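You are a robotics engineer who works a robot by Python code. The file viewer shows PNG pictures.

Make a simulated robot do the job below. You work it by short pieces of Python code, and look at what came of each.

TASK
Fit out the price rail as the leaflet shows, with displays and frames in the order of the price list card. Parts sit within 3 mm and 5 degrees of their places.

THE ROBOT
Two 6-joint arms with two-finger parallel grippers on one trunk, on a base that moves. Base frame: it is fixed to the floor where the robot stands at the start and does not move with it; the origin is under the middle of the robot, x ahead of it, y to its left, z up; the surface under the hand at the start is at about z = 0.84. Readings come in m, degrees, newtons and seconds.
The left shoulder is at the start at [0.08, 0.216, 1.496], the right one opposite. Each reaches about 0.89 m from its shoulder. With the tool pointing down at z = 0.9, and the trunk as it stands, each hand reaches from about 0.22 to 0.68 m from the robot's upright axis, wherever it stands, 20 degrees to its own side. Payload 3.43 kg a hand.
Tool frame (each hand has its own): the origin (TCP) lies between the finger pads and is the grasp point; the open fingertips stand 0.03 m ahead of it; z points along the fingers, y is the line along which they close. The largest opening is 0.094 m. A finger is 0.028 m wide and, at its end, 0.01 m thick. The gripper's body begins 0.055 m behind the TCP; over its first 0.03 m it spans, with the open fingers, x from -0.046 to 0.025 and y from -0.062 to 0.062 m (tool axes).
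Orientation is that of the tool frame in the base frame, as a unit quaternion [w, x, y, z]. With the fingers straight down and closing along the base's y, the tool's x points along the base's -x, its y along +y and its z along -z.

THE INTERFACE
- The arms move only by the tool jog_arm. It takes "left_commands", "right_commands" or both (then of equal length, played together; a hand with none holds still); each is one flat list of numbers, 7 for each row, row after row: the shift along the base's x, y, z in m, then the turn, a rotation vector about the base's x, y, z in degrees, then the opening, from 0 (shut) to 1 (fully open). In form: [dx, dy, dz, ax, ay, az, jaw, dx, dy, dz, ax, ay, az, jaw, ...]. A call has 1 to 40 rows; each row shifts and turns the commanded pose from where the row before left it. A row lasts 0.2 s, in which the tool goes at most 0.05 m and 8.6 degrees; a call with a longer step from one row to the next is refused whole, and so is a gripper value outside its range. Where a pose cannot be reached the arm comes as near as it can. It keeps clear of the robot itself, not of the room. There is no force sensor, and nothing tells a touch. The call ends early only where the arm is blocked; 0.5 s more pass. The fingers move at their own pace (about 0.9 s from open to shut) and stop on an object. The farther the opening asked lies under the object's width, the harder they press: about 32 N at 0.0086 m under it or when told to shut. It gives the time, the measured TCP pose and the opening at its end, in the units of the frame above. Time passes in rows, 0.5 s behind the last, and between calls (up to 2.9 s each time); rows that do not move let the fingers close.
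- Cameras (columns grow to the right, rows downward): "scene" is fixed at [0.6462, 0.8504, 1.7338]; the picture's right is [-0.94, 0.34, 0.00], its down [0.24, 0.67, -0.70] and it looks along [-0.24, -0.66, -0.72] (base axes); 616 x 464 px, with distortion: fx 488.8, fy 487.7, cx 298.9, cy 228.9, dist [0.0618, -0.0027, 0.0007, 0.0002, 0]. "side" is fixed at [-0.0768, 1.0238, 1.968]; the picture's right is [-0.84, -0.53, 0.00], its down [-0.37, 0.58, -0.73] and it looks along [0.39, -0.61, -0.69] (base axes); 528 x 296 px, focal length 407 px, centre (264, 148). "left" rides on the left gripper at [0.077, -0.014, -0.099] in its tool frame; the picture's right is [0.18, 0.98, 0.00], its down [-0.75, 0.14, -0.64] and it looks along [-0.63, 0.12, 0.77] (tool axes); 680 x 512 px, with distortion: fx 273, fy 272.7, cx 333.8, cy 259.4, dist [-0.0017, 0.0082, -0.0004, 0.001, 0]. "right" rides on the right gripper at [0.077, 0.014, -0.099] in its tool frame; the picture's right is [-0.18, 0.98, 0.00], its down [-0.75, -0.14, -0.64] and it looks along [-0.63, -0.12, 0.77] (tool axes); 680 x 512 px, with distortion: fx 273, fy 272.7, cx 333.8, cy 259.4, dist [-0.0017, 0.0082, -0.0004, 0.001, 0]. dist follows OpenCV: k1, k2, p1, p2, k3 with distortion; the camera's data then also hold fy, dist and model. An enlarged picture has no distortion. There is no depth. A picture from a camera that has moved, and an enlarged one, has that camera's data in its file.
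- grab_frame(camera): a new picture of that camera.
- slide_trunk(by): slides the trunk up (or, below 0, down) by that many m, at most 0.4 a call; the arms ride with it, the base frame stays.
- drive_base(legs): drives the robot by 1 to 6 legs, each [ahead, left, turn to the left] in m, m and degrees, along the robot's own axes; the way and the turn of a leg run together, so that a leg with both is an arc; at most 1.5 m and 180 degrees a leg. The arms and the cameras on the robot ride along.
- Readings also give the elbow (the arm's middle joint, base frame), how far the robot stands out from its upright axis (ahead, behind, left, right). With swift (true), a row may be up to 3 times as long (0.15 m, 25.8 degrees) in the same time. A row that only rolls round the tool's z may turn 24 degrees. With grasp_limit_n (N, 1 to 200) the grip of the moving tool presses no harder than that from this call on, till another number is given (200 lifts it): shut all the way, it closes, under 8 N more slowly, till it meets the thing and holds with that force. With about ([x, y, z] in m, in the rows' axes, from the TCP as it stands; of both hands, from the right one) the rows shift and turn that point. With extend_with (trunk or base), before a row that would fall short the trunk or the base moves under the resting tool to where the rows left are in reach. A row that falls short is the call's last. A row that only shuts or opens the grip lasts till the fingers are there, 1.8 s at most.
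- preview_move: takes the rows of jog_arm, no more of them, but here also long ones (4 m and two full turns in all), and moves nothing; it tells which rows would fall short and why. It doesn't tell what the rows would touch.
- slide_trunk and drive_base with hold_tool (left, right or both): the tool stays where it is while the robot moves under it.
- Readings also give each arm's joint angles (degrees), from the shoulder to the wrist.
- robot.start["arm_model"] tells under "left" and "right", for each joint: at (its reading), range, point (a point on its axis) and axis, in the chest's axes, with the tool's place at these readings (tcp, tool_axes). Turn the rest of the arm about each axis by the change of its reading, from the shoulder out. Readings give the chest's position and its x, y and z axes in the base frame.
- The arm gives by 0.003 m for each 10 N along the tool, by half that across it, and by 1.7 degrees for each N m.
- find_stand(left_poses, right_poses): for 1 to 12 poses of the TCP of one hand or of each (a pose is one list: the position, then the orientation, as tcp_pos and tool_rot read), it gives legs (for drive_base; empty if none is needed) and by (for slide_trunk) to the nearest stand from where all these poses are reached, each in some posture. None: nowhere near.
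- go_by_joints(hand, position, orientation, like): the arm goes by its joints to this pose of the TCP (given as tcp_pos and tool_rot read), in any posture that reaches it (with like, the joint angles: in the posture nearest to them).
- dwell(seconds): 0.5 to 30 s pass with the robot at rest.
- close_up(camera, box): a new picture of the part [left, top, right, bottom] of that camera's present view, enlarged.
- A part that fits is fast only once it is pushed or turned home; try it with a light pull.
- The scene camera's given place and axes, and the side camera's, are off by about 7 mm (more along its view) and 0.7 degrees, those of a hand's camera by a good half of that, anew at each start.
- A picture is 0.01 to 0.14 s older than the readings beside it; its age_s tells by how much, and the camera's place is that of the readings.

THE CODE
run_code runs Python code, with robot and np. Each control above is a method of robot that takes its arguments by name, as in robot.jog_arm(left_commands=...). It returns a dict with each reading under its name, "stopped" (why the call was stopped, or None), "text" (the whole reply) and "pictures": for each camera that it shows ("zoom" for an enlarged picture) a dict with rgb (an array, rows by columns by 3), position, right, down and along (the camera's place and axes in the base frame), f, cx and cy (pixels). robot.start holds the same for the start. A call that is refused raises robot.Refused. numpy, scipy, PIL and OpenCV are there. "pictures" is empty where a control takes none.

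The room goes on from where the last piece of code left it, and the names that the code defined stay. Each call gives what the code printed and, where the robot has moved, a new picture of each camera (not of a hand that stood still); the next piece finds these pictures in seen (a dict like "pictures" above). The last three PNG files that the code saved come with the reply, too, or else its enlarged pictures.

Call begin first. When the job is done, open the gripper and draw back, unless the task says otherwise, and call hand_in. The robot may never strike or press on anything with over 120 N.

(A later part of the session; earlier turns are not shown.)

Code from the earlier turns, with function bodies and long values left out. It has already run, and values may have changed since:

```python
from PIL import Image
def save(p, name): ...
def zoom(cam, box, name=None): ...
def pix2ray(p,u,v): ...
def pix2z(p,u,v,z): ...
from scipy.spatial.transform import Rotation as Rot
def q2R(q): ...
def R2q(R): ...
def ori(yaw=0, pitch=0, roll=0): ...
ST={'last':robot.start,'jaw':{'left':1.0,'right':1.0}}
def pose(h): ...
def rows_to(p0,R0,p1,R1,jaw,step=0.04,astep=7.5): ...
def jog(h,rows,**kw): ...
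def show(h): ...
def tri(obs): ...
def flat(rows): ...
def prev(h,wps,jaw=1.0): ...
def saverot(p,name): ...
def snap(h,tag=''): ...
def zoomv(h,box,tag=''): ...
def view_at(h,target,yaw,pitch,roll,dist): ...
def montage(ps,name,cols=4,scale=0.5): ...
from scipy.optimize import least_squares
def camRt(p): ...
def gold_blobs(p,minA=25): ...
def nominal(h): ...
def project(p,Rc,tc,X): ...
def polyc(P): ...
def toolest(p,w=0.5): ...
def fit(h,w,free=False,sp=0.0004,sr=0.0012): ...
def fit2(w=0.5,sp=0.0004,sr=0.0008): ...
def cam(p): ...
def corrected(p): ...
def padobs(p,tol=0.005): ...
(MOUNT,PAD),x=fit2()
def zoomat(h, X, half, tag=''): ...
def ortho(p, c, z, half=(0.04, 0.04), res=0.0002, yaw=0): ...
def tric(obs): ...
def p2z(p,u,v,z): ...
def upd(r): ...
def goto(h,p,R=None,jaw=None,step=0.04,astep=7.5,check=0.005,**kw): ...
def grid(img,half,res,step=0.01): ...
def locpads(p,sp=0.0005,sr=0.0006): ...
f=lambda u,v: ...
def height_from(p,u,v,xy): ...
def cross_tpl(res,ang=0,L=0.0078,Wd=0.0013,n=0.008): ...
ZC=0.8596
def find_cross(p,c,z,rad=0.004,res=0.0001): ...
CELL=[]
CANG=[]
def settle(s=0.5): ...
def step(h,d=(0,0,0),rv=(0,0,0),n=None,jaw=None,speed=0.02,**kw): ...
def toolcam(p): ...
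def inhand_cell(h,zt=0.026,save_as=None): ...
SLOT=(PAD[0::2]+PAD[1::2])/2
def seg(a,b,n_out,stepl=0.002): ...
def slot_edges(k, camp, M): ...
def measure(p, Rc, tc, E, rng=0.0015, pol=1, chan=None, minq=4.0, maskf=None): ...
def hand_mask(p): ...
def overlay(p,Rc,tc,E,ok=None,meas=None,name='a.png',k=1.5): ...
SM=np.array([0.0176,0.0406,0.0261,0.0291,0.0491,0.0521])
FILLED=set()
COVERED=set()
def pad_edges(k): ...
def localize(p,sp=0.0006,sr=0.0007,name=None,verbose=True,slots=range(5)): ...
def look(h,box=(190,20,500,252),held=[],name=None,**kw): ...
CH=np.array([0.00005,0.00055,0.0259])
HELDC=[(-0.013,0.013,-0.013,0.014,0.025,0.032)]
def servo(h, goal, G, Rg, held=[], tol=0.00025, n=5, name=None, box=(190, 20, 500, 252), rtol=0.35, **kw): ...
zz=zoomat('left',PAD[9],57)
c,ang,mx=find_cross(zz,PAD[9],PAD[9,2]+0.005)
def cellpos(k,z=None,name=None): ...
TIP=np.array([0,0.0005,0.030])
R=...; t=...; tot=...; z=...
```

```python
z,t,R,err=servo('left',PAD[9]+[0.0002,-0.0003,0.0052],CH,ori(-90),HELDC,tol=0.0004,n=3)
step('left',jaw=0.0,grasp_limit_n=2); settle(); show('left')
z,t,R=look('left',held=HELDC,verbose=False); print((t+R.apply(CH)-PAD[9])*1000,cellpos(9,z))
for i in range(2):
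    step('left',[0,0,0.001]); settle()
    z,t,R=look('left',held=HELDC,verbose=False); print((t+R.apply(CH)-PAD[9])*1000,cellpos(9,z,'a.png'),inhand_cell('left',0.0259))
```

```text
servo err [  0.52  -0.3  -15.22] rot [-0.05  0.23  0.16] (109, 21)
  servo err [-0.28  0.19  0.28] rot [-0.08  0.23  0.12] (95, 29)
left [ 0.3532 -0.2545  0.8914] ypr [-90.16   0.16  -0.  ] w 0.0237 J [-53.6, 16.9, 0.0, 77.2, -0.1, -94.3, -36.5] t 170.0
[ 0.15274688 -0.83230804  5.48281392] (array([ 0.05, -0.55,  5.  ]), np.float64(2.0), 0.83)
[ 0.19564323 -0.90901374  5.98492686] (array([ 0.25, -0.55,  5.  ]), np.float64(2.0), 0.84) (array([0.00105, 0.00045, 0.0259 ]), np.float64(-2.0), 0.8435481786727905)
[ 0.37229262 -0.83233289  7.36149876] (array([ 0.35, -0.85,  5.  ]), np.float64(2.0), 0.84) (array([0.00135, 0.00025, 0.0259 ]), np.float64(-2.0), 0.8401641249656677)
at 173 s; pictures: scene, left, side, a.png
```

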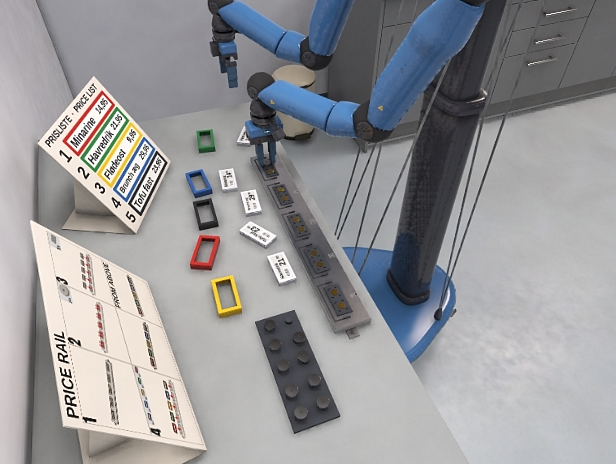

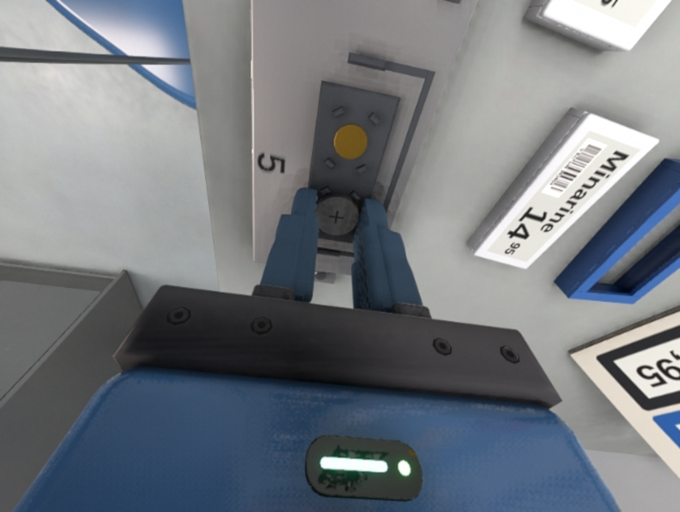

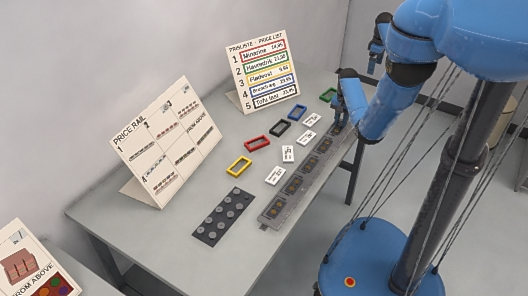

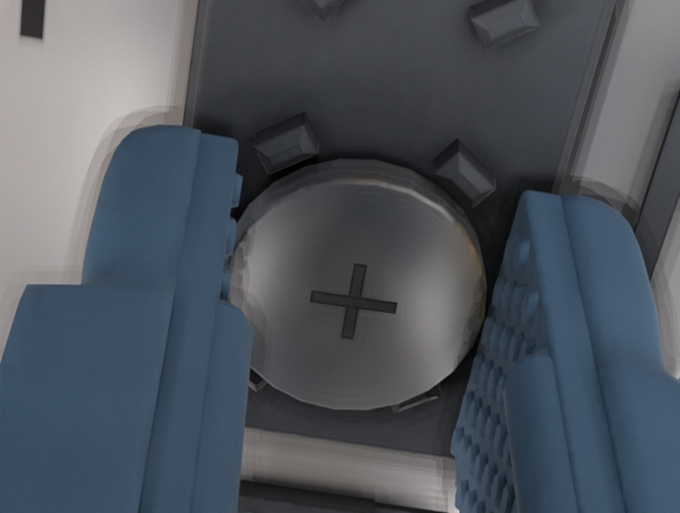

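```python
for i in range(3):
    step('left',[0,0,0.001]); settle()
    z,t,R=look('left',held=HELDC,verbose=False); print((t+R.apply(CH)-PAD[9])*1000,cellpos(9,z,'a.png'),inhand_cell('left',0.0259),ST['last']['left_width'])
```

```text
[-0.42386252 -0.54962769  7.97943015] (array([-0.35, -0.95,  5.  ]), np.float64(2.0), 0.83) (array([0.00135, 0.00025, 0.0259 ]), np.float64(-2.0), 0.8393511772155762) 0.0238
[ 2.61823025 -0.50576488  9.03451083] (array([ 2.85, -1.55,  5.  ]), np.float64(2.0), 0.82) (array([0.00135, 0.00035, 0.0259 ]), np.float64(-2.0), 0.8283402323722839) 0.0238
[ 0.37929974 -0.08701966  9.65156091] (array([ 0.65, -1.55,  5.  ]), np.float64(2.0), 0.82) (array([0.00135, 0.00035, 0.0259 ]), np.float64(-2.0), 0.8286367654800415) 0.0238
at 176 s; pictures: scene, side, a.png
```

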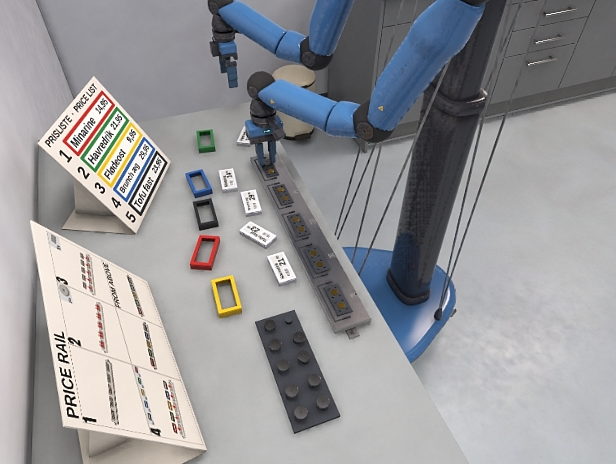

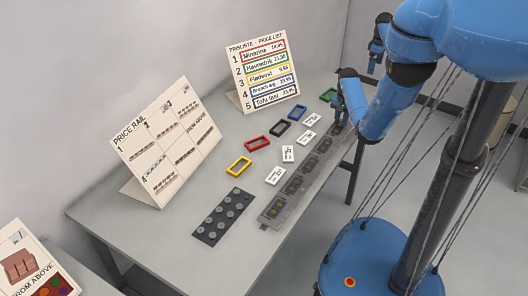

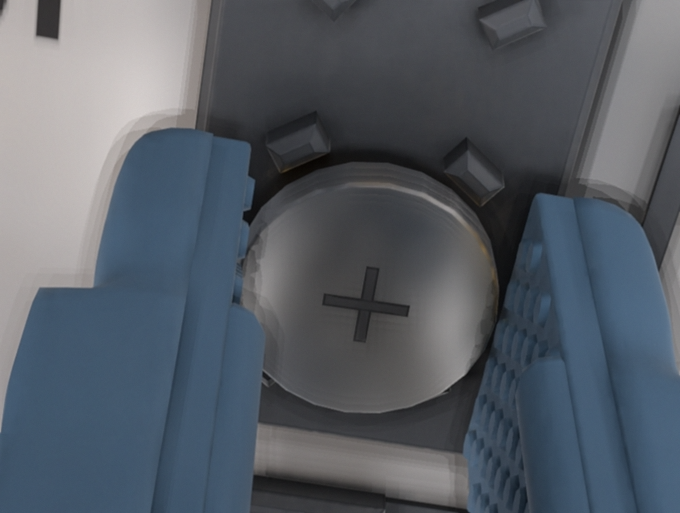

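```python
def localize(p,sp=0.0006,sr=0.0007,name=None,verbose=True,slots=range(5)):
    t0,R0=toolest(p); Rm,tm=MOUNT[p['h']]
    def cc(e):
        R=Rot.from_rotvec(e[3:])*R0; return R*Rm,t0+e[:3]+R.apply(tm)
    def run(e):
        for it,rng in enumerate((0.0016,0.001,0.0008)):
            Rc,tc=cc(e); Es=[]
            for k in slots:
                if np.linalg.norm(SLOT[k,:2]-t0[:2])>0.2: continue
                E=slot_edges(k,tc,SM)
                if k in COVERED: E=E[E[:,6]>=3]
                Es.append(E)
            E=np.vstack(Es); ok,m,n2,sc=measure(p,Rc,tc,E,rng=rng,minq=1.5,maskf=hand_mask)
            def res(e):
                Rc,tc=cc(e); d=np.sum((m[ok]-project(p,Rc,tc,E[ok,:3]))*n2[ok],1)/sc[ok]/0.00012
                d=np.sign(d)*np.sqrt(np.log1p(d*d*(0.1 if it==0 else 1))/(0.1 if it==0 else 1))*0.35
                return np.r_[d,e[:3]/sp,e[3:]/sr]
            s=least_squares(res,e,x_scale=0.001); e=s.x
        Rc,tc=cc(e); d=np.sum((m-project(p,Rc,tc,E[:,:3]))*n2,1)/sc*1000; good=ok&(abs(d)<0.2)
        return good.sum()-np.sum((e[:3]/sp)**2),e,E,ok,good,s
    out=[run(np.r_[a,b,0,0,0,0]*0.001) for a,b in ((0,0),(1,1),(-1,-1),(1,-1),(-1,1))]
    _,e,E,ok,good,s=max(out,key=lambda o:o[0])
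    p['fix']=cc(e); Rc,tc=p['fix']
    sd=np.sqrt(np.diag(np.linalg.inv(s.jac.T@s.jac)))
    nx=int((good&(abs(E[:,3])>0.5)).sum()); ny=int((good&(abs(E[:,4])>0.5)).sum())
    if verbose: print('  loc e',(e*1000).round(2),'n',ok.sum(),'good x,y',nx,ny,'sd',(sd[:3]*1000).round(2))
    p['nloc']=(nx,ny)
    if name: overlay(p,Rc,tc,E,good,name=name)
    return t0+e[:3],Rot.from_rotvec(e[3:])*R0
CH2=np.array([0.0004,0.00045,0.0274])
z,t,R,err=servo('left',PAD[9]+[0,0,0.0075],CH2,ori(-90),HELDC,tol=0.0003,n=4)
step('left',[0,0,-0.0028],speed=0.0015); settle(); z,t,R=look('left',held=HELDC); print((t+R.apply(CH2)-PAD[9])*1000,cellpos(9,z))
step('left',jaw=0.031/0.094,grasp_limit_n=12); step('left',[0,0,0.008],speed=0.004); settle(); print(cellpos(9,name='a.png'))
step('left',jaw=0.0); settle()
z,t,R,err=servo('left',PAD[9]+[0,0,0.005+0.002],TIP,ori(-90),tol=0.0008,n=2)
step('left',[0,0,-0.012],speed=0.002); settle(1.0)
z,t,R=look('left',held=HELDC,verbose=False); print(((t+R.apply(TIP)-PAD[9])*1000).round(2))
step('left',[0,0,0.020],speed=0.004); step('left',jaw=0.031/0.094); settle(); print(cellpos(9,name='b.png'))
```

```text
servo err [-0.28 -0.27 -0.65] rot [-0.06  0.05  0.19] (98, 19)
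  loc e [-1.61  0.62 -0.14  0.    0.09  0.22] n 138 good x,y 99 26 sd [0.06 0.1  0.17]
[0.46202511 0.0794252  5.94602323] (array([ 0.55, -0.35,  5.  ]), np.float64(2.0), 0.84)
(array([-0.15,  0.35,  5.  ]), np.float64(2.0), 0.75)
  servo err [ 0.1   0.13 -3.82] rot [-0.12  0.22  0.15] (125, 17)
  servo err [-0.18  0.35 -0.54] rot [-0.1   0.13  0.15] (122, 17)
[ 0.62 -0.99  4.96]
(array([ 0.25, -0.35,  5.  ]), np.float64(2.0), 0.71)
at 189 s; pictures: scene, left, side, a.png, b.png
```

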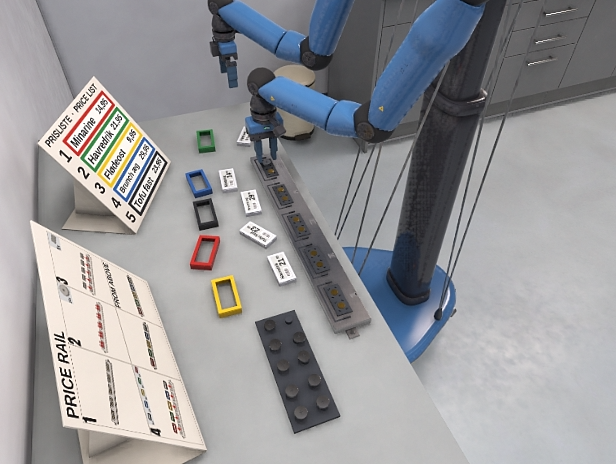

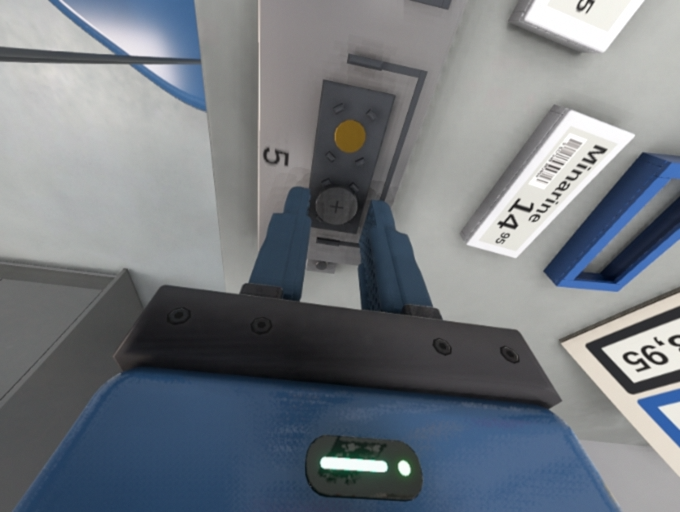

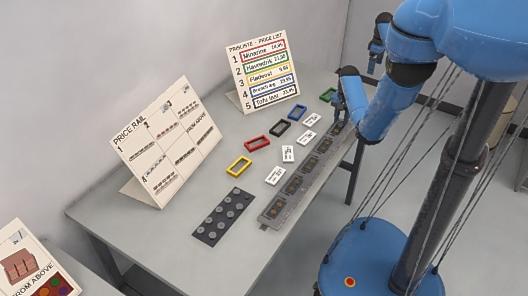

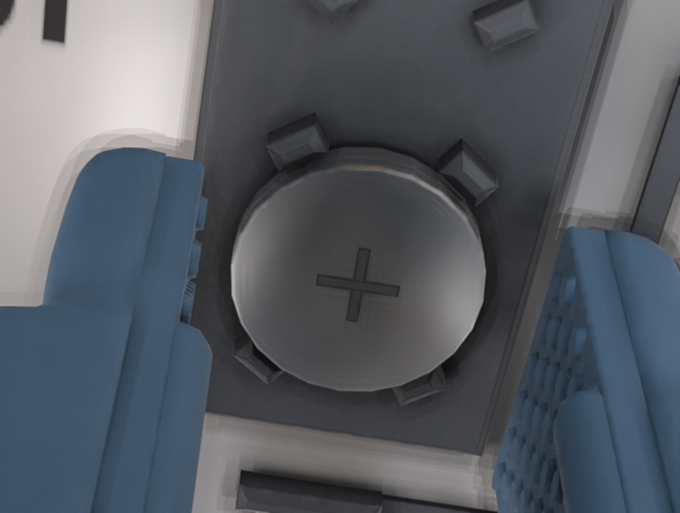

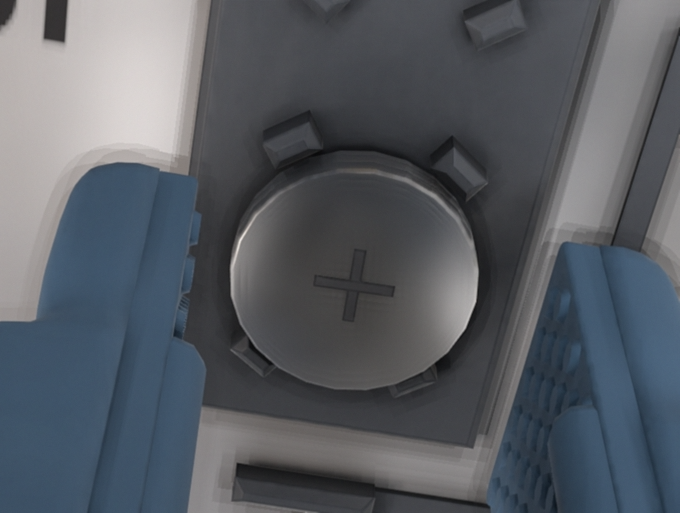

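```python
z,t,R,err=servo('left',PAD[9]+[0.0001,0,0.0050],CH,ori(-90),HELDC,tol=0.0003,n=4)
step('left',jaw=0.0,grasp_limit_n=2); settle(); show('left')
z,t,R=look('left',held=HELDC,verbose=False); print((t+R.apply(CH)-PAD[9])*1000,cellpos(9,z),inhand_cell('left',0.0259))
for d in ([-0.0002,0.0006,0],[0,0.0002,0.0007],[0,0.0001,0.0007],[0,0,0.0007]):
    step('left',d); settle()
    z,t,R=look('left',held=HELDC,verbose=False); print((t+R.apply(CH)-PAD[9])*1000,cellpos(9,z,'a.png'),inhand_cell('left',0.0259))
```

```text
servo err [  0.08  -0.11 -14.63] rot [-0.15  0.17  0.13] (108, 21)
  servo err [-0.15  0.07  0.19] rot [-0.12  0.14  0.17] (94, 31)
left [ 0.3532 -0.2525  0.8912] ypr [-90.16   0.32   0.16] w 0.0237 J [-53.6, 16.8, 0.0, 77.3, -0.2, -94.2, -36.6] t 192.4
[ 0.15536536 -0.16826742  4.93954359] (array([ 0.15, -0.55,  5.  ]), np.float64(2.0), 0.84) (array([-0.00035,  0.00055,  0.0259 ]), np.float64(-2.0), 0.8420793414115906)
[ 0.10507248 -0.12677299  4.96595581] (array([ 0.15, -0.55,  5.  ]), np.float64(2.0), 0.84) (array([-0.00035,  0.00065,  0.0259 ]), np.float64(-2.0), 0.8444920182228088)
[-0.23694721  0.4074846   5.47760474] (array([-0.15, -0.25,  5.  ]), np.float64(2.0), 0.84) (array([-0.00035,  0.00055,  0.0259 ]), np.float64(-2.0), 0.8422355651855469)
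[-0.06015063  0.24544202  6.2893792 ] (array([ 0.15, -0.95,  5.  ]), np.float64(2.0), 0.84) (array([-0.00035,  0.00055,  0.0259 ]), np.float64(-2.0), 0.8388580083847046)
[0.45589416 1.05408299 6.92105111] (array([ 0.75, -0.55,  5.  ]), np.float64(2.0), 0.84) (array([-0.00035,  0.00055,  0.0259 ]), np.float64(-2.0), 0.842437744140625)
at 196 s; pictures: scene, left, side, a.png
```

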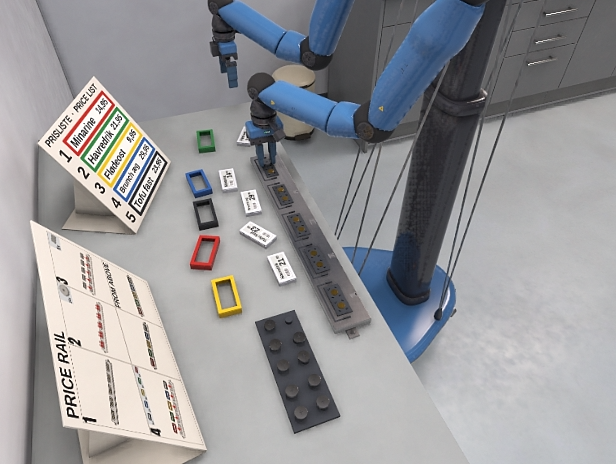

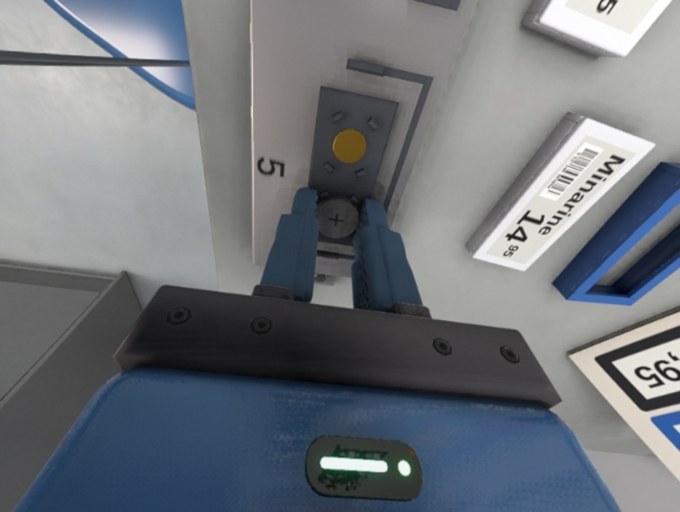

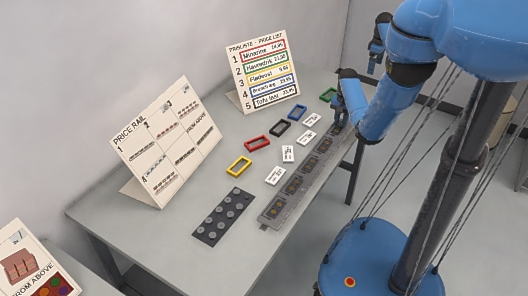

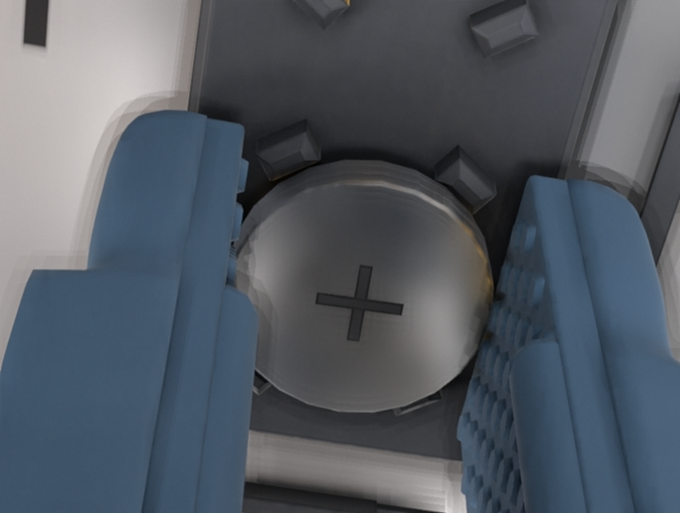

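```python
step('left',[-0.0002,-0.0005,-0.0025],speed=0.0015); settle()
z,t,R=look('left',held=HELDC,verbose=False); print((t+R.apply(CH)-PAD[9])*1000,cellpos(9,z))
step('left',jaw=0.031/0.094,grasp_limit_n=12); step('left',[0,0,0.012],speed=0.004); settle(); print(cellpos(9)); FILLED.add(9)
def pick_cell(i):
    h='left'; Rg=ori(-90+CANG[i]); c0=CELL[i]
    p,_=pose(h); goto(h,[p[0],p[1],0.93],jaw=0.033/0.094,step=0.02)
    goto(h,[c0[0],c0[1],0.925],Rg); goto(h,[c0[0],c0[1],0.898],Rg,step=0.012); settle()
    z=zoomat(h,c0,60); t,R=toolest(z); c,ang,mx=find_cross(z,c0,ZC); print(' hover',((c-c0)*1000).round(2),ang,round(mx,2),t.round(4))
    if mx<0.5 or np.linalg.norm(c-c0)>0.003: save(z,'a.png'); raise RuntimeError('cell not found')
    d=c-(t+R.apply([0,0.0005,0.038])); d[2]=0.8853-t[2]
    step(h,d,speed=0.006); settle()
    z=zoomat(h,c0,60); t2,R=toolest(z); zt=0.5*(t2[2]+t[2]+d[2])-ZC
    c,ang,mx=inhand_cell(h,zt); print(' around',(c*1000).round(2),ang,round(mx,2))
    if mx<0.5: raise RuntimeError('cell not found')
    if abs(c[1]-0.0005)>0.0006 or abs(c[0])>0.001:
        step(h,R.apply([c[0],c[1]-0.0005,0])*0.8); settle()
    step(h,jaw=0.0,grasp_limit_n=12); w=ST['last'][h+'_width']
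    step(h,[0,0,0.012],speed=0.004); step(h,[0,0,0.028],speed=0.014); settle()
    c,ang,mx=inhand_cell(h,zt,'b.png'); print(' held',(c*1000).round(2),ang,round(mx,2),w,ST['last'][h+'_width'])
    if not (0.022<ST['last'][h+'_width']<0.0255) or mx<0.5: raise RuntimeError('bad grasp')
    return c
def place_cell(k,G):
    h='left'; Rg=ori(-90); tgt=PAD[k]+[0,0,0.005]-Rg.apply(G)
    goto(h,tgt+[0,0,0.035],Rg); goto(h,tgt+[0,0,0.0065],Rg,step=0.01); settle()
    z,t,R,err=servo(h,PAD[k]+[0,0,0.005+0.0048],G,Rg,HELDC,tol=0.0003,n=6)
    if np.abs(err[:2]).max()>0.0006: raise RuntimeError('not aligned')
    step(h,[0,0,err[2]-0.0048-0.0008],speed=0.0015); settle()
    z,t,R=look(h,held=HELDC,verbose=False); e=(t+R.apply(G)-PAD[k])*1000; c,ang,mx=inhand_cell(h,G[2],'b.png'); print(' down',e.round(2),'in hand',((c-G)*1000).round(2))
    if e[2]>5.9 or np.linalg.norm(c-G)>0.0007: raise RuntimeError('not seated')
    step(h,jaw=0.031/0.094); step(h,[0,0,0.014],speed=0.004); settle()
    print(' placed',k,cellpos(k,name='c.png')); FILLED.add(k)
G=pick_cell(1)
```

```text
[-0.48232519  0.20139959  4.74396547] (array([-0.45, -0.05,  5.  ]), np.float64(2.0), 0.84)
(array([-0.45,  0.05,  5.  ]), np.float64(2.0), 0.76)
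 hover [ 0.25 -0.05  0.  ] -8.0 0.82 [0.5122 0.2773 0.8981]
 around [ 0.55  0.55 25.93] -0.0 0.83
 held [ 0.55  0.55 25.93] -0.0 0.84 0.0234 0.0234
at 212 s; pictures: scene, left, side, b.png
```

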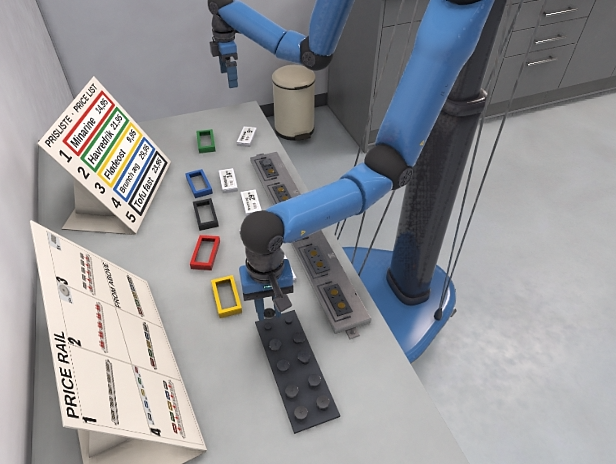

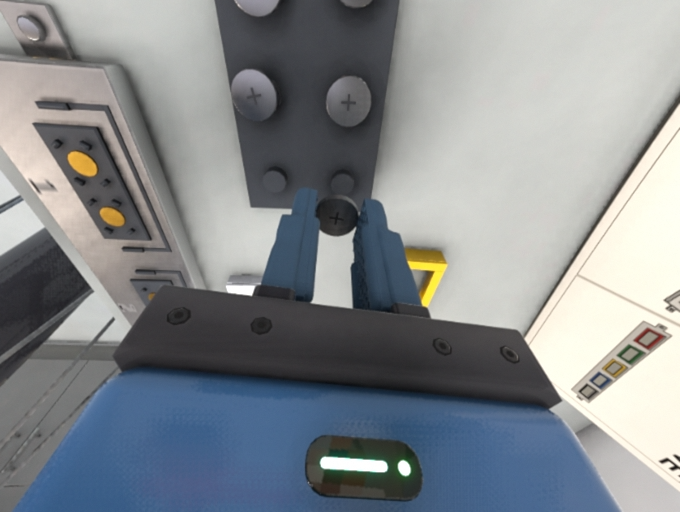

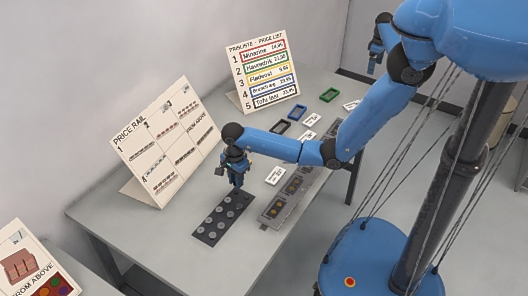

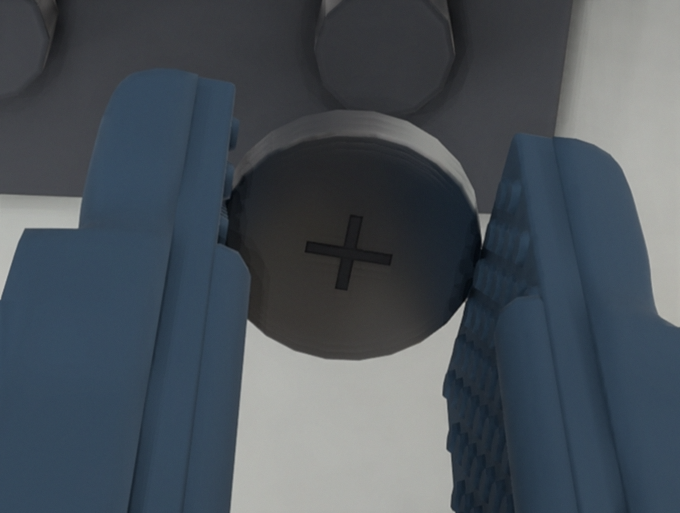

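```python
place_cell(8,G)
```

```text
servo err [ 1.19  0.94 -1.69] rot [ 0.03 -0.14 -0.08] (63, 60)
  servo err [-0.47 -0.38 -0.56] rot [ 0.   -0.1  -0.06] (62, 60)
  servo err [-0.01  0.19  0.46] rot [ 0.02 -0.09 -0.05] (63, 60)
 down [0.02 0.01 5.94] in hand [ 0.  -0.1  0. ]
Traceback (most recent call last):
  File "code45", line 1, in <module>
    place_cell(8,G)
    ~~~~~~~~~~^^^^^
  File "code44", line 29, in place_cell
    if e[2]>5.9 or np.linalg.norm(c-G)>0.0007: raise RuntimeError('not seated')
                                               ^^^^^^^^^^^^^^^^^^^^^^^^^^^^^^^^
RuntimeError: not seated
at 221 s; pictures: scene, left, side, b.png
```

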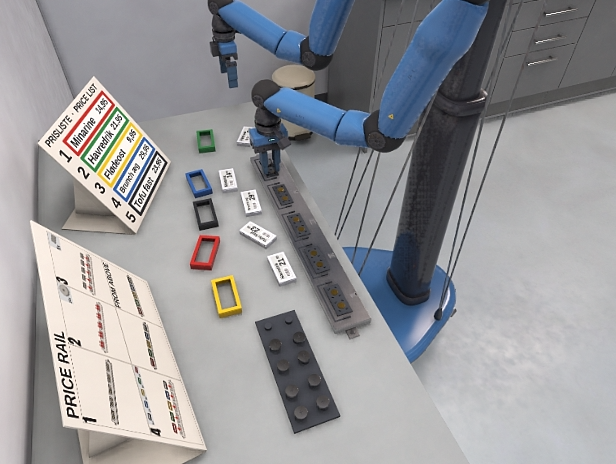

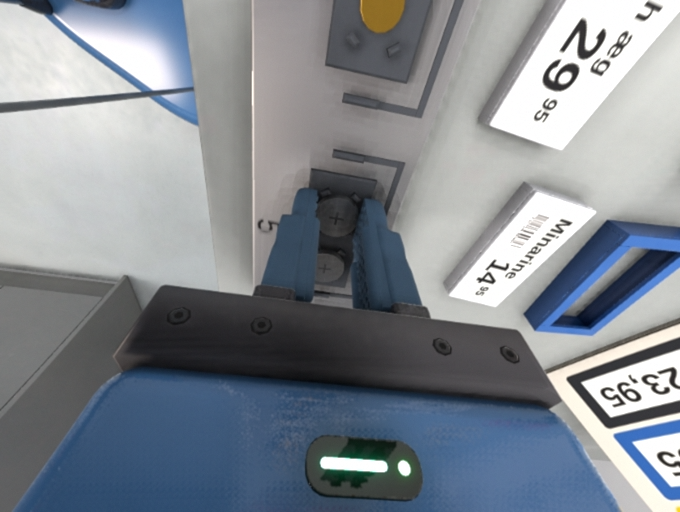

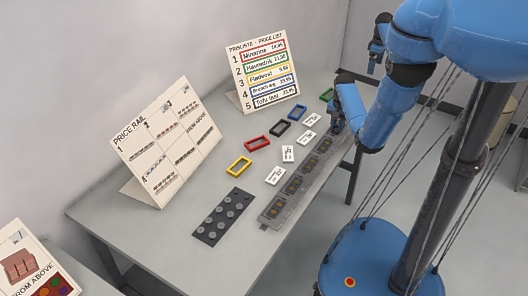

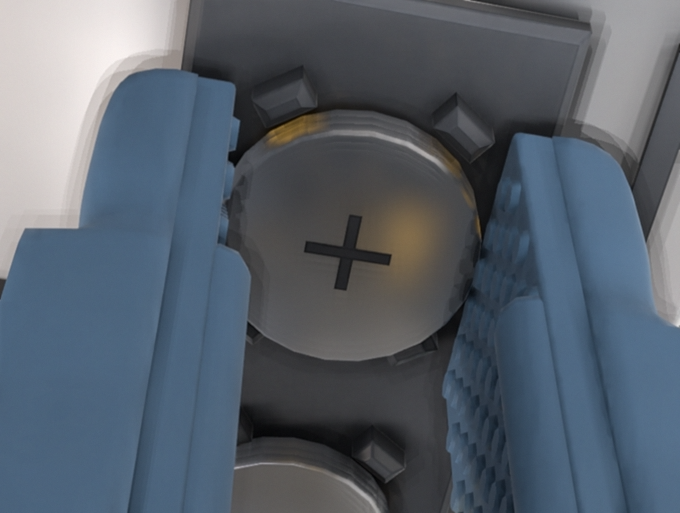

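```python
k=8;h='left'
step(h,[0,0,-0.0012]); settle()
z,t,R=look(h,held=HELDC,verbose=False); e=(t+R.apply(G)-PAD[k])*1000; c,ang,mx=inhand_cell(h,G[2],'b.png'); print(' down',e.round(2),'in hand',((c-G)*1000).round(2))
step(h,[0,0,0.001]); step(h,jaw=0.031/0.094); step(h,[0,0,0.014],speed=0.004); settle()
print(' placed',k,cellpos(k,name='c.png')); FILLED.add(k)
```

```text
down [ 0.21 -0.15  5.38] in hand [ 0.  -0.1  0. ]
 placed 8 (array([ 0.25, -0.35,  5.  ]), np.float64(-0.0), 0.83)
at 225 s; pictures: scene, left, side, b.png, c.png
```

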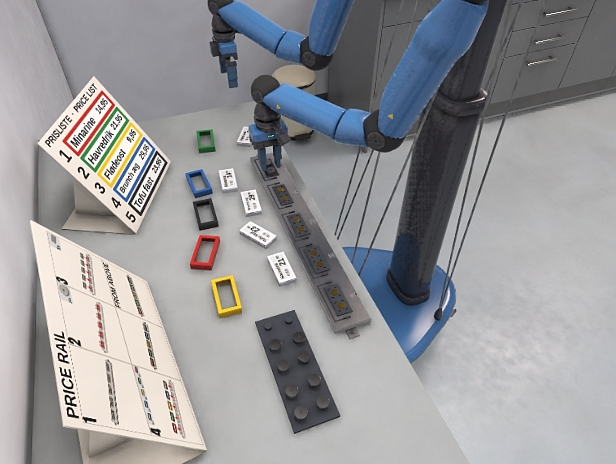

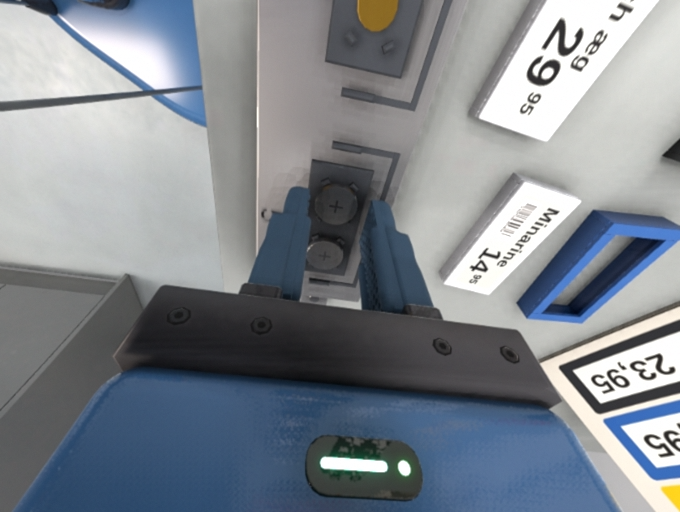

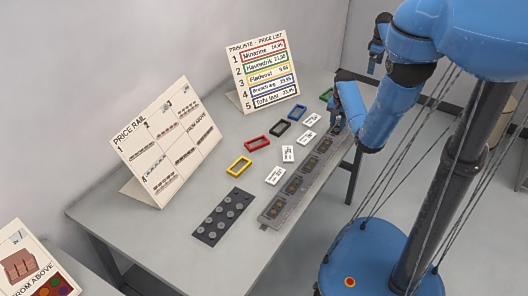

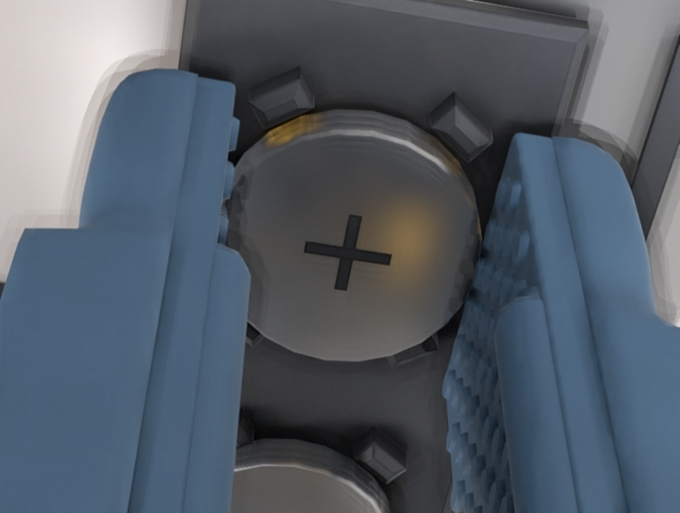

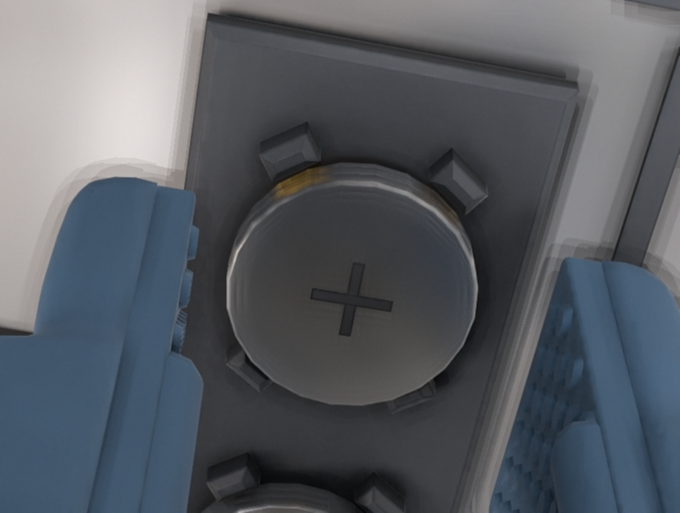

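```python
def place_cell(k,G):
    h='left'; Rg=ori(-90); tgt=PAD[k]+[0,0,0.005]-Rg.apply(G)
    goto(h,tgt+[0,0,0.035],Rg); goto(h,tgt+[0,0,0.0072],Rg,step=0.01); settle()
    z,t,R,err=servo(h,PAD[k]+[0,0,0.005+0.0048],G,Rg,HELDC,tol=0.0003,n=6)
    if np.abs(err[:2]).max()>0.0006: raise RuntimeError('not aligned')
    step(h,[0,0,err[2]-0.0048-0.0008],speed=0.0015); settle()
    for j in range(2):
        z,t,R=look(h,held=HELDC,verbose=False); e=(t+R.apply(G)-PAD[k])*1000; c,ang,mx=inhand_cell(h,G[2],'b.png'); print(' down',e.round(2),'in hand',((c-G)*1000).round(2))
        if j==0: step(h,[0,0,-0.0012]); settle()
    if e[2]>6.0 or np.linalg.norm(c-G)>0.0007: raise RuntimeError('not seated')
    step(h,[0,0,0.001]); step(h,jaw=0.031/0.094); step(h,[0,0,0.014],speed=0.004); settle()
    print(' placed',k,cellpos(k,name='c%d.png'%k)); FILLED.add(k)
G=pick_cell(2); place_cell(7,G)
G=pick_cell(3); place_cell(6,G)
```

```text
hover [ 0.15 -0.95  0.  ] 10.0 0.87 [0.467  0.3269 0.899 ]
 around [-0.05 -0.05 25.62] -0.0 0.88
 held [ 0.25  0.45 25.62] -0.0 0.88 0.0231 0.0231
  servo err [ 0.85  0.9  -1.53] rot [-0.37 -0.18 -0.03] (103, 16)
  servo err [-0.52  0.34 -0.16] rot [-0.26  0.29 -0.  ] (100, 19)
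  servo err [-0.05 -0.86  0.13] rot [-0.22  0.25 -0.  ] (100, 18)
  servo err [ 0.09  0.23 -0.63] rot [-0.18  0.29 -0.05] (101, 18)
 down [ 0.07 -0.24  5.42] in hand [0. 0. 0.]
 down [ 0.06 -0.23  5.41] in hand [0. 0. 0.]
 placed 7 (array([ 0.25, -0.45,  5.  ]), np.float64(-0.0), 0.83)
 hover [ 1.25 -0.25  0.  ] -0.0 0.84 [0.5171 0.3257 0.8985]
 around [ 0.55  0.65 25.82] -0.0 0.84
 held [ 0.15  0.65 25.82] -0.0 0.85 0.0236 0.0236
  servo err [-0.11  0.78 -2.76] rot [0.37 0.13 0.43] (65, 60)
  servo err [-0.16  0.    0.45] rot [-0.35 -0.14 -0.08] (65, 60)
 down [ 0.59 -0.21  4.46] in hand [-0.1  0.   0. ]
 down [ 0.28 -0.72  4.3 ] in hand [0. 0. 0.]
 placed 6 (array([ 0.25, -0.45,  5.  ]), np.float64(-0.0), 0.85)
at 276 s; pictures: scene, left, side, c7.png, b.png, c6.png
```

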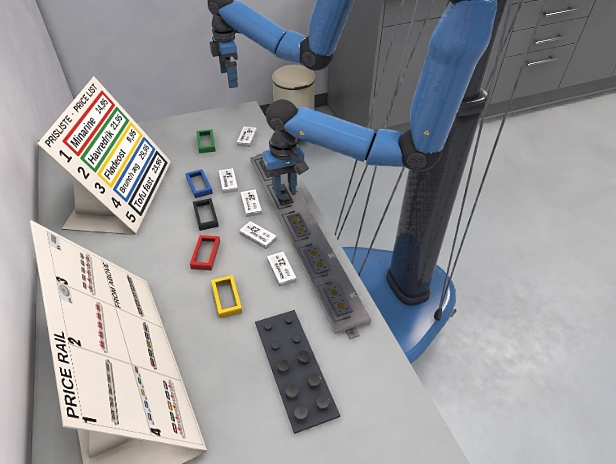

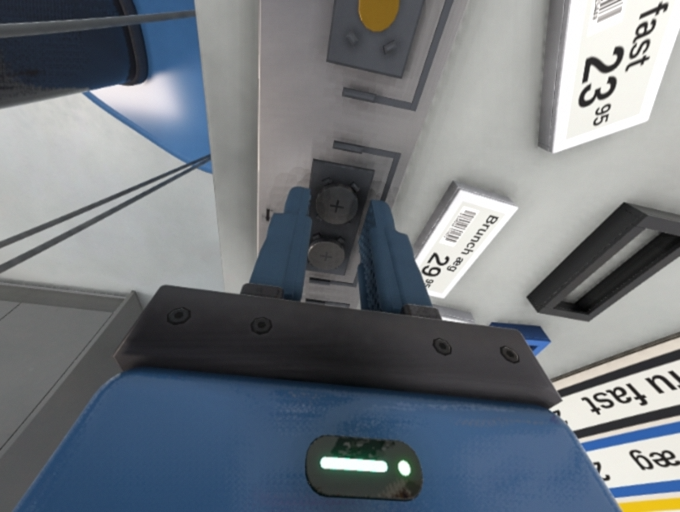

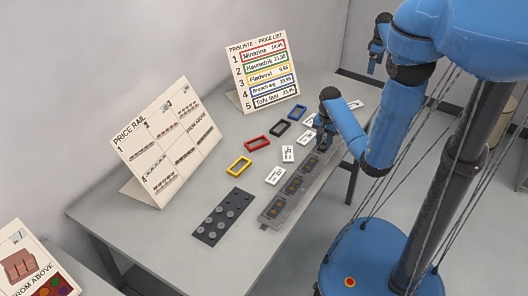

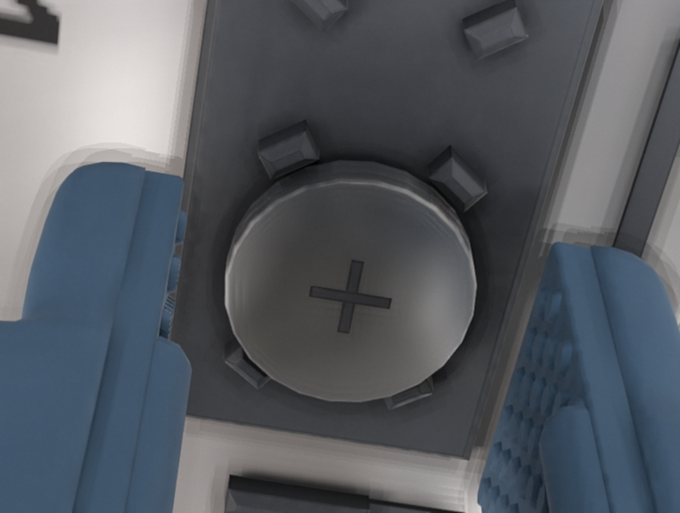

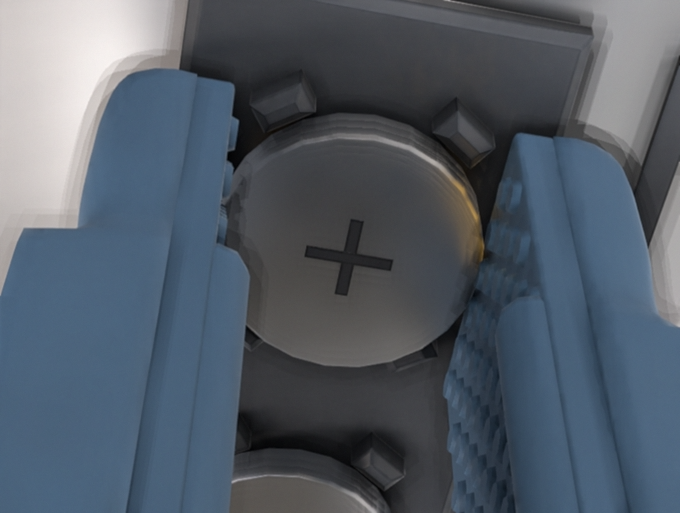

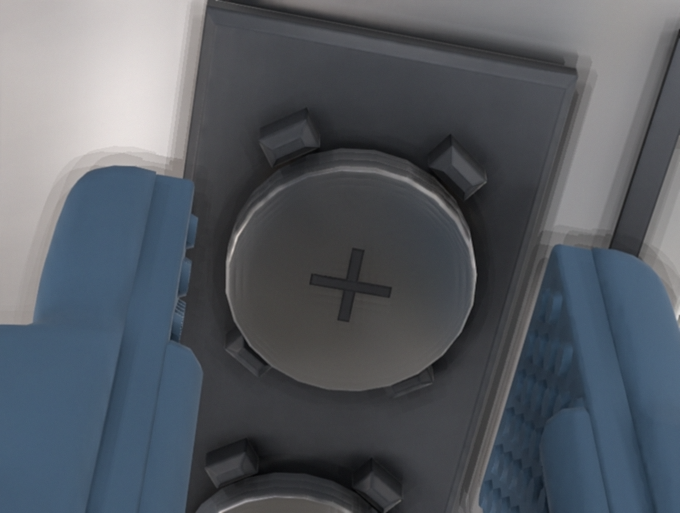

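```python
def cell_from_above(k,name=None):
    z,t,R=look('left',box=(230,0,480,187),verbose=True)
    out=[]
    for kk in k:
        zz=zoomat('left',PAD[kk],57); zz['fix']=z['fix']; c,ang,mx=find_cross(zz,PAD[kk],PAD[kk,2]+0.005); print(kk,((c-PAD[kk])*1000).round(2),ang,round(mx,2),'cam rel',(z['fix'][1]-PAD[kk]).round(3)); out.append(zz)
    return out
goto('left',[0.367,PAD[7,1]-0.06,0.92],ori(-90)); settle()
zz=cell_from_above([7])[0]
Image.fromarray(grid(ortho(zz,PAD[7],PAD[7,2]+0.003,(0.02,0.02),0.00005),(0.02,0.02),0.00005,0.005)).save('a.png')
goto('left',[0.367,PAD[9,1]-0.03,0.92],ori(-90)); settle()
zz=cell_from_above([8,9])
Image.fromarray(np.hstack([grid(ortho(zz[i],PAD[8+i],PAD[7,2]+0.003,(0.02,0.02),0.00007),(0.02,0.02),0.00007,0.005) for i in range(2)])).save('b.png')
```

```text
loc e [-0.84  0.26 -0.09  0.06  0.08  0.16] n 143 good x,y 83 38 sd [0.08 0.11 0.28]
7 [ 0.15 -0.05  5.  ] -0.0 0.62 cam rel [-0.     0.017  0.161]
  loc e [-1.2  -0.09  0.25 -0.    0.09  0.29] n 160 good x,y 133 15 sd [0.07 0.14 0.24]
8 [ 0.15 -0.15  5.  ] -0.0 0.65 cam rel [-0.001  0.011  0.162]
9 [ 0.45 -4.15  5.  ] -4.0 0.25 cam rel [-0.001  0.049  0.162]
at 279 s; pictures: scene, left, side, a.png, b.png
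```

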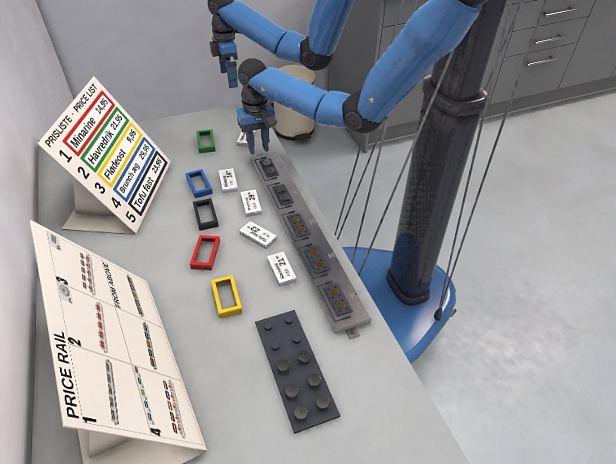

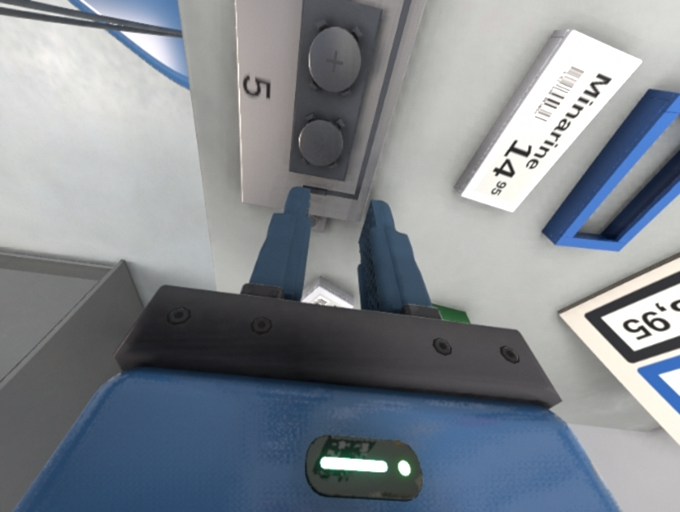

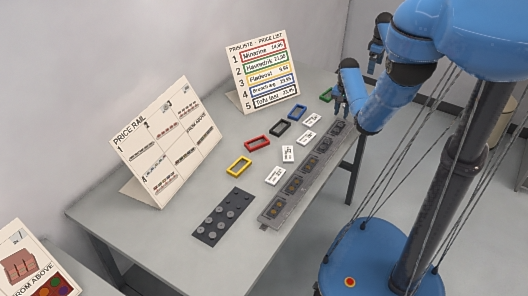

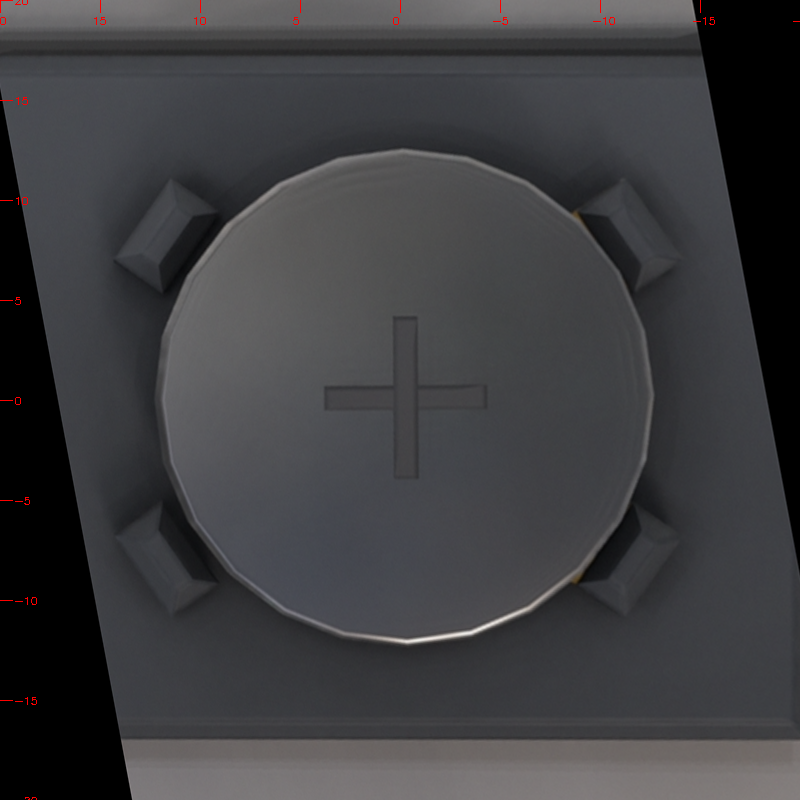

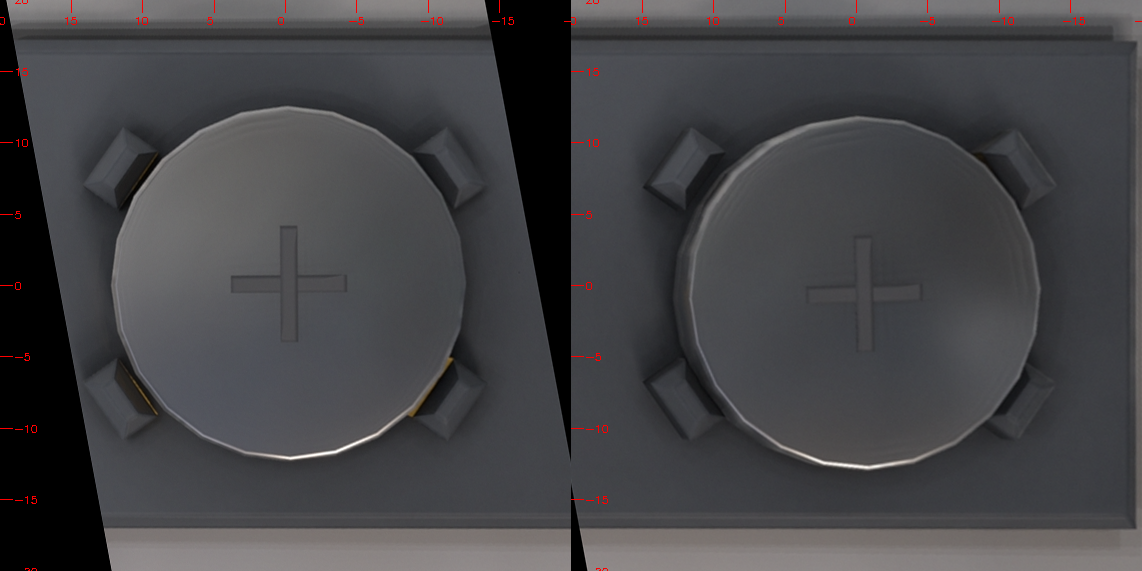

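```python
def press_cell(k,depth=0.0045):
    h='left'; Rg=ori(-90); tgt=PAD[k]+[0,0,0.0055]-Rg.apply(TIP)
    p,_=pose(h)
    if p[2]<0.903: step(h,[0,0,0.905-p[2]])
    if ST['jaw'][h]>0: step(h,jaw=0.0,grasp_limit_n=12)
    goto(h,tgt+[0,0,0.009],Rg,step=0.02); settle()
    z,t,R,err=servo(h,PAD[k]+[0,0,0.0075],TIP,Rg,tol=0.001,n=2)
    step(h,[0,0,err[2]-0.0025-depth],speed=0.0015); settle()
    z,t,R=look(h,held=HELDC,verbose=False); print(' pressed',k,((t+R.apply(TIP)-PAD[k])*1000).round(2))
    step(h,[0,0,0.006],speed=0.0015); step(h,[0,0,0.013],speed=0.007)
def check_cells(ks):
    h='left'
    if ST['jaw'][h]<0.3: step(h,jaw=0.033/0.094)
    for k in ks:
        goto(h,[PAD[k,0],PAD[k,1],0.905],ori(-90),step=0.02); settle(); print(' cell',k,cellpos(k))
for k in (9,8,7,6): press_cell(k)
check_cells([9,8,7,6])
```

```text
servo err [ 1.84 -0.69 -6.45] rot [ 0.13 -0.13 -0.07] (125, 18)
  servo err [0.1  0.26 0.18] rot [ 0.06 -0.13 -0.1 ] (121, 17)
 pressed 9 [ 1.1  -0.05  5.1 ]
  servo err [ 1.08 -0.77 -6.29] rot [ 0.17  0.3  -0.15] (94, 60)
  servo err [-0.17  0.18  0.12] rot [ 0.17  0.29 -0.13] (84, 60)
 pressed 8 [-0.56  0.08  4.91]
  servo err [ 0.5   0.39 -7.58] rot [-0.38 -0.06  0.35] (128, 14)
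  servo err [0.12 0.13 0.27] rot [ 0.1 -0.2 -0.1] (118, 15)
 pressed 7 [-0.09 -0.19  5.19]
  servo err [ 1.4  -0.71 -7.49] rot [-0.17  0.35 -0.15] (100, 60)
  servo err [-0.2   0.25 -0.29] rot [ 0.13 -0.19 -0.07] (87, 60)
 pressed 6 [ 0.55 -0.46  4.86]
 cell 9 (array([ 0.15, -0.35,  5.  ]), np.float64(2.0), 0.68)
 cell 8 (array([ 0.25, -0.35,  5.  ]), np.float64(2.0), 0.85)
 cell 7 (array([ 0.25, -0.35,  5.  ]), np.float64(-0.0), 0.82)
 cell 6 (array([ 0.25, -0.35,  5.  ]), np.float64(-0.0), 0.85)
at 315 s; pictures: scene, left, side, 693_zoom.png, 696_zoom.png, 698_zoom.png
```

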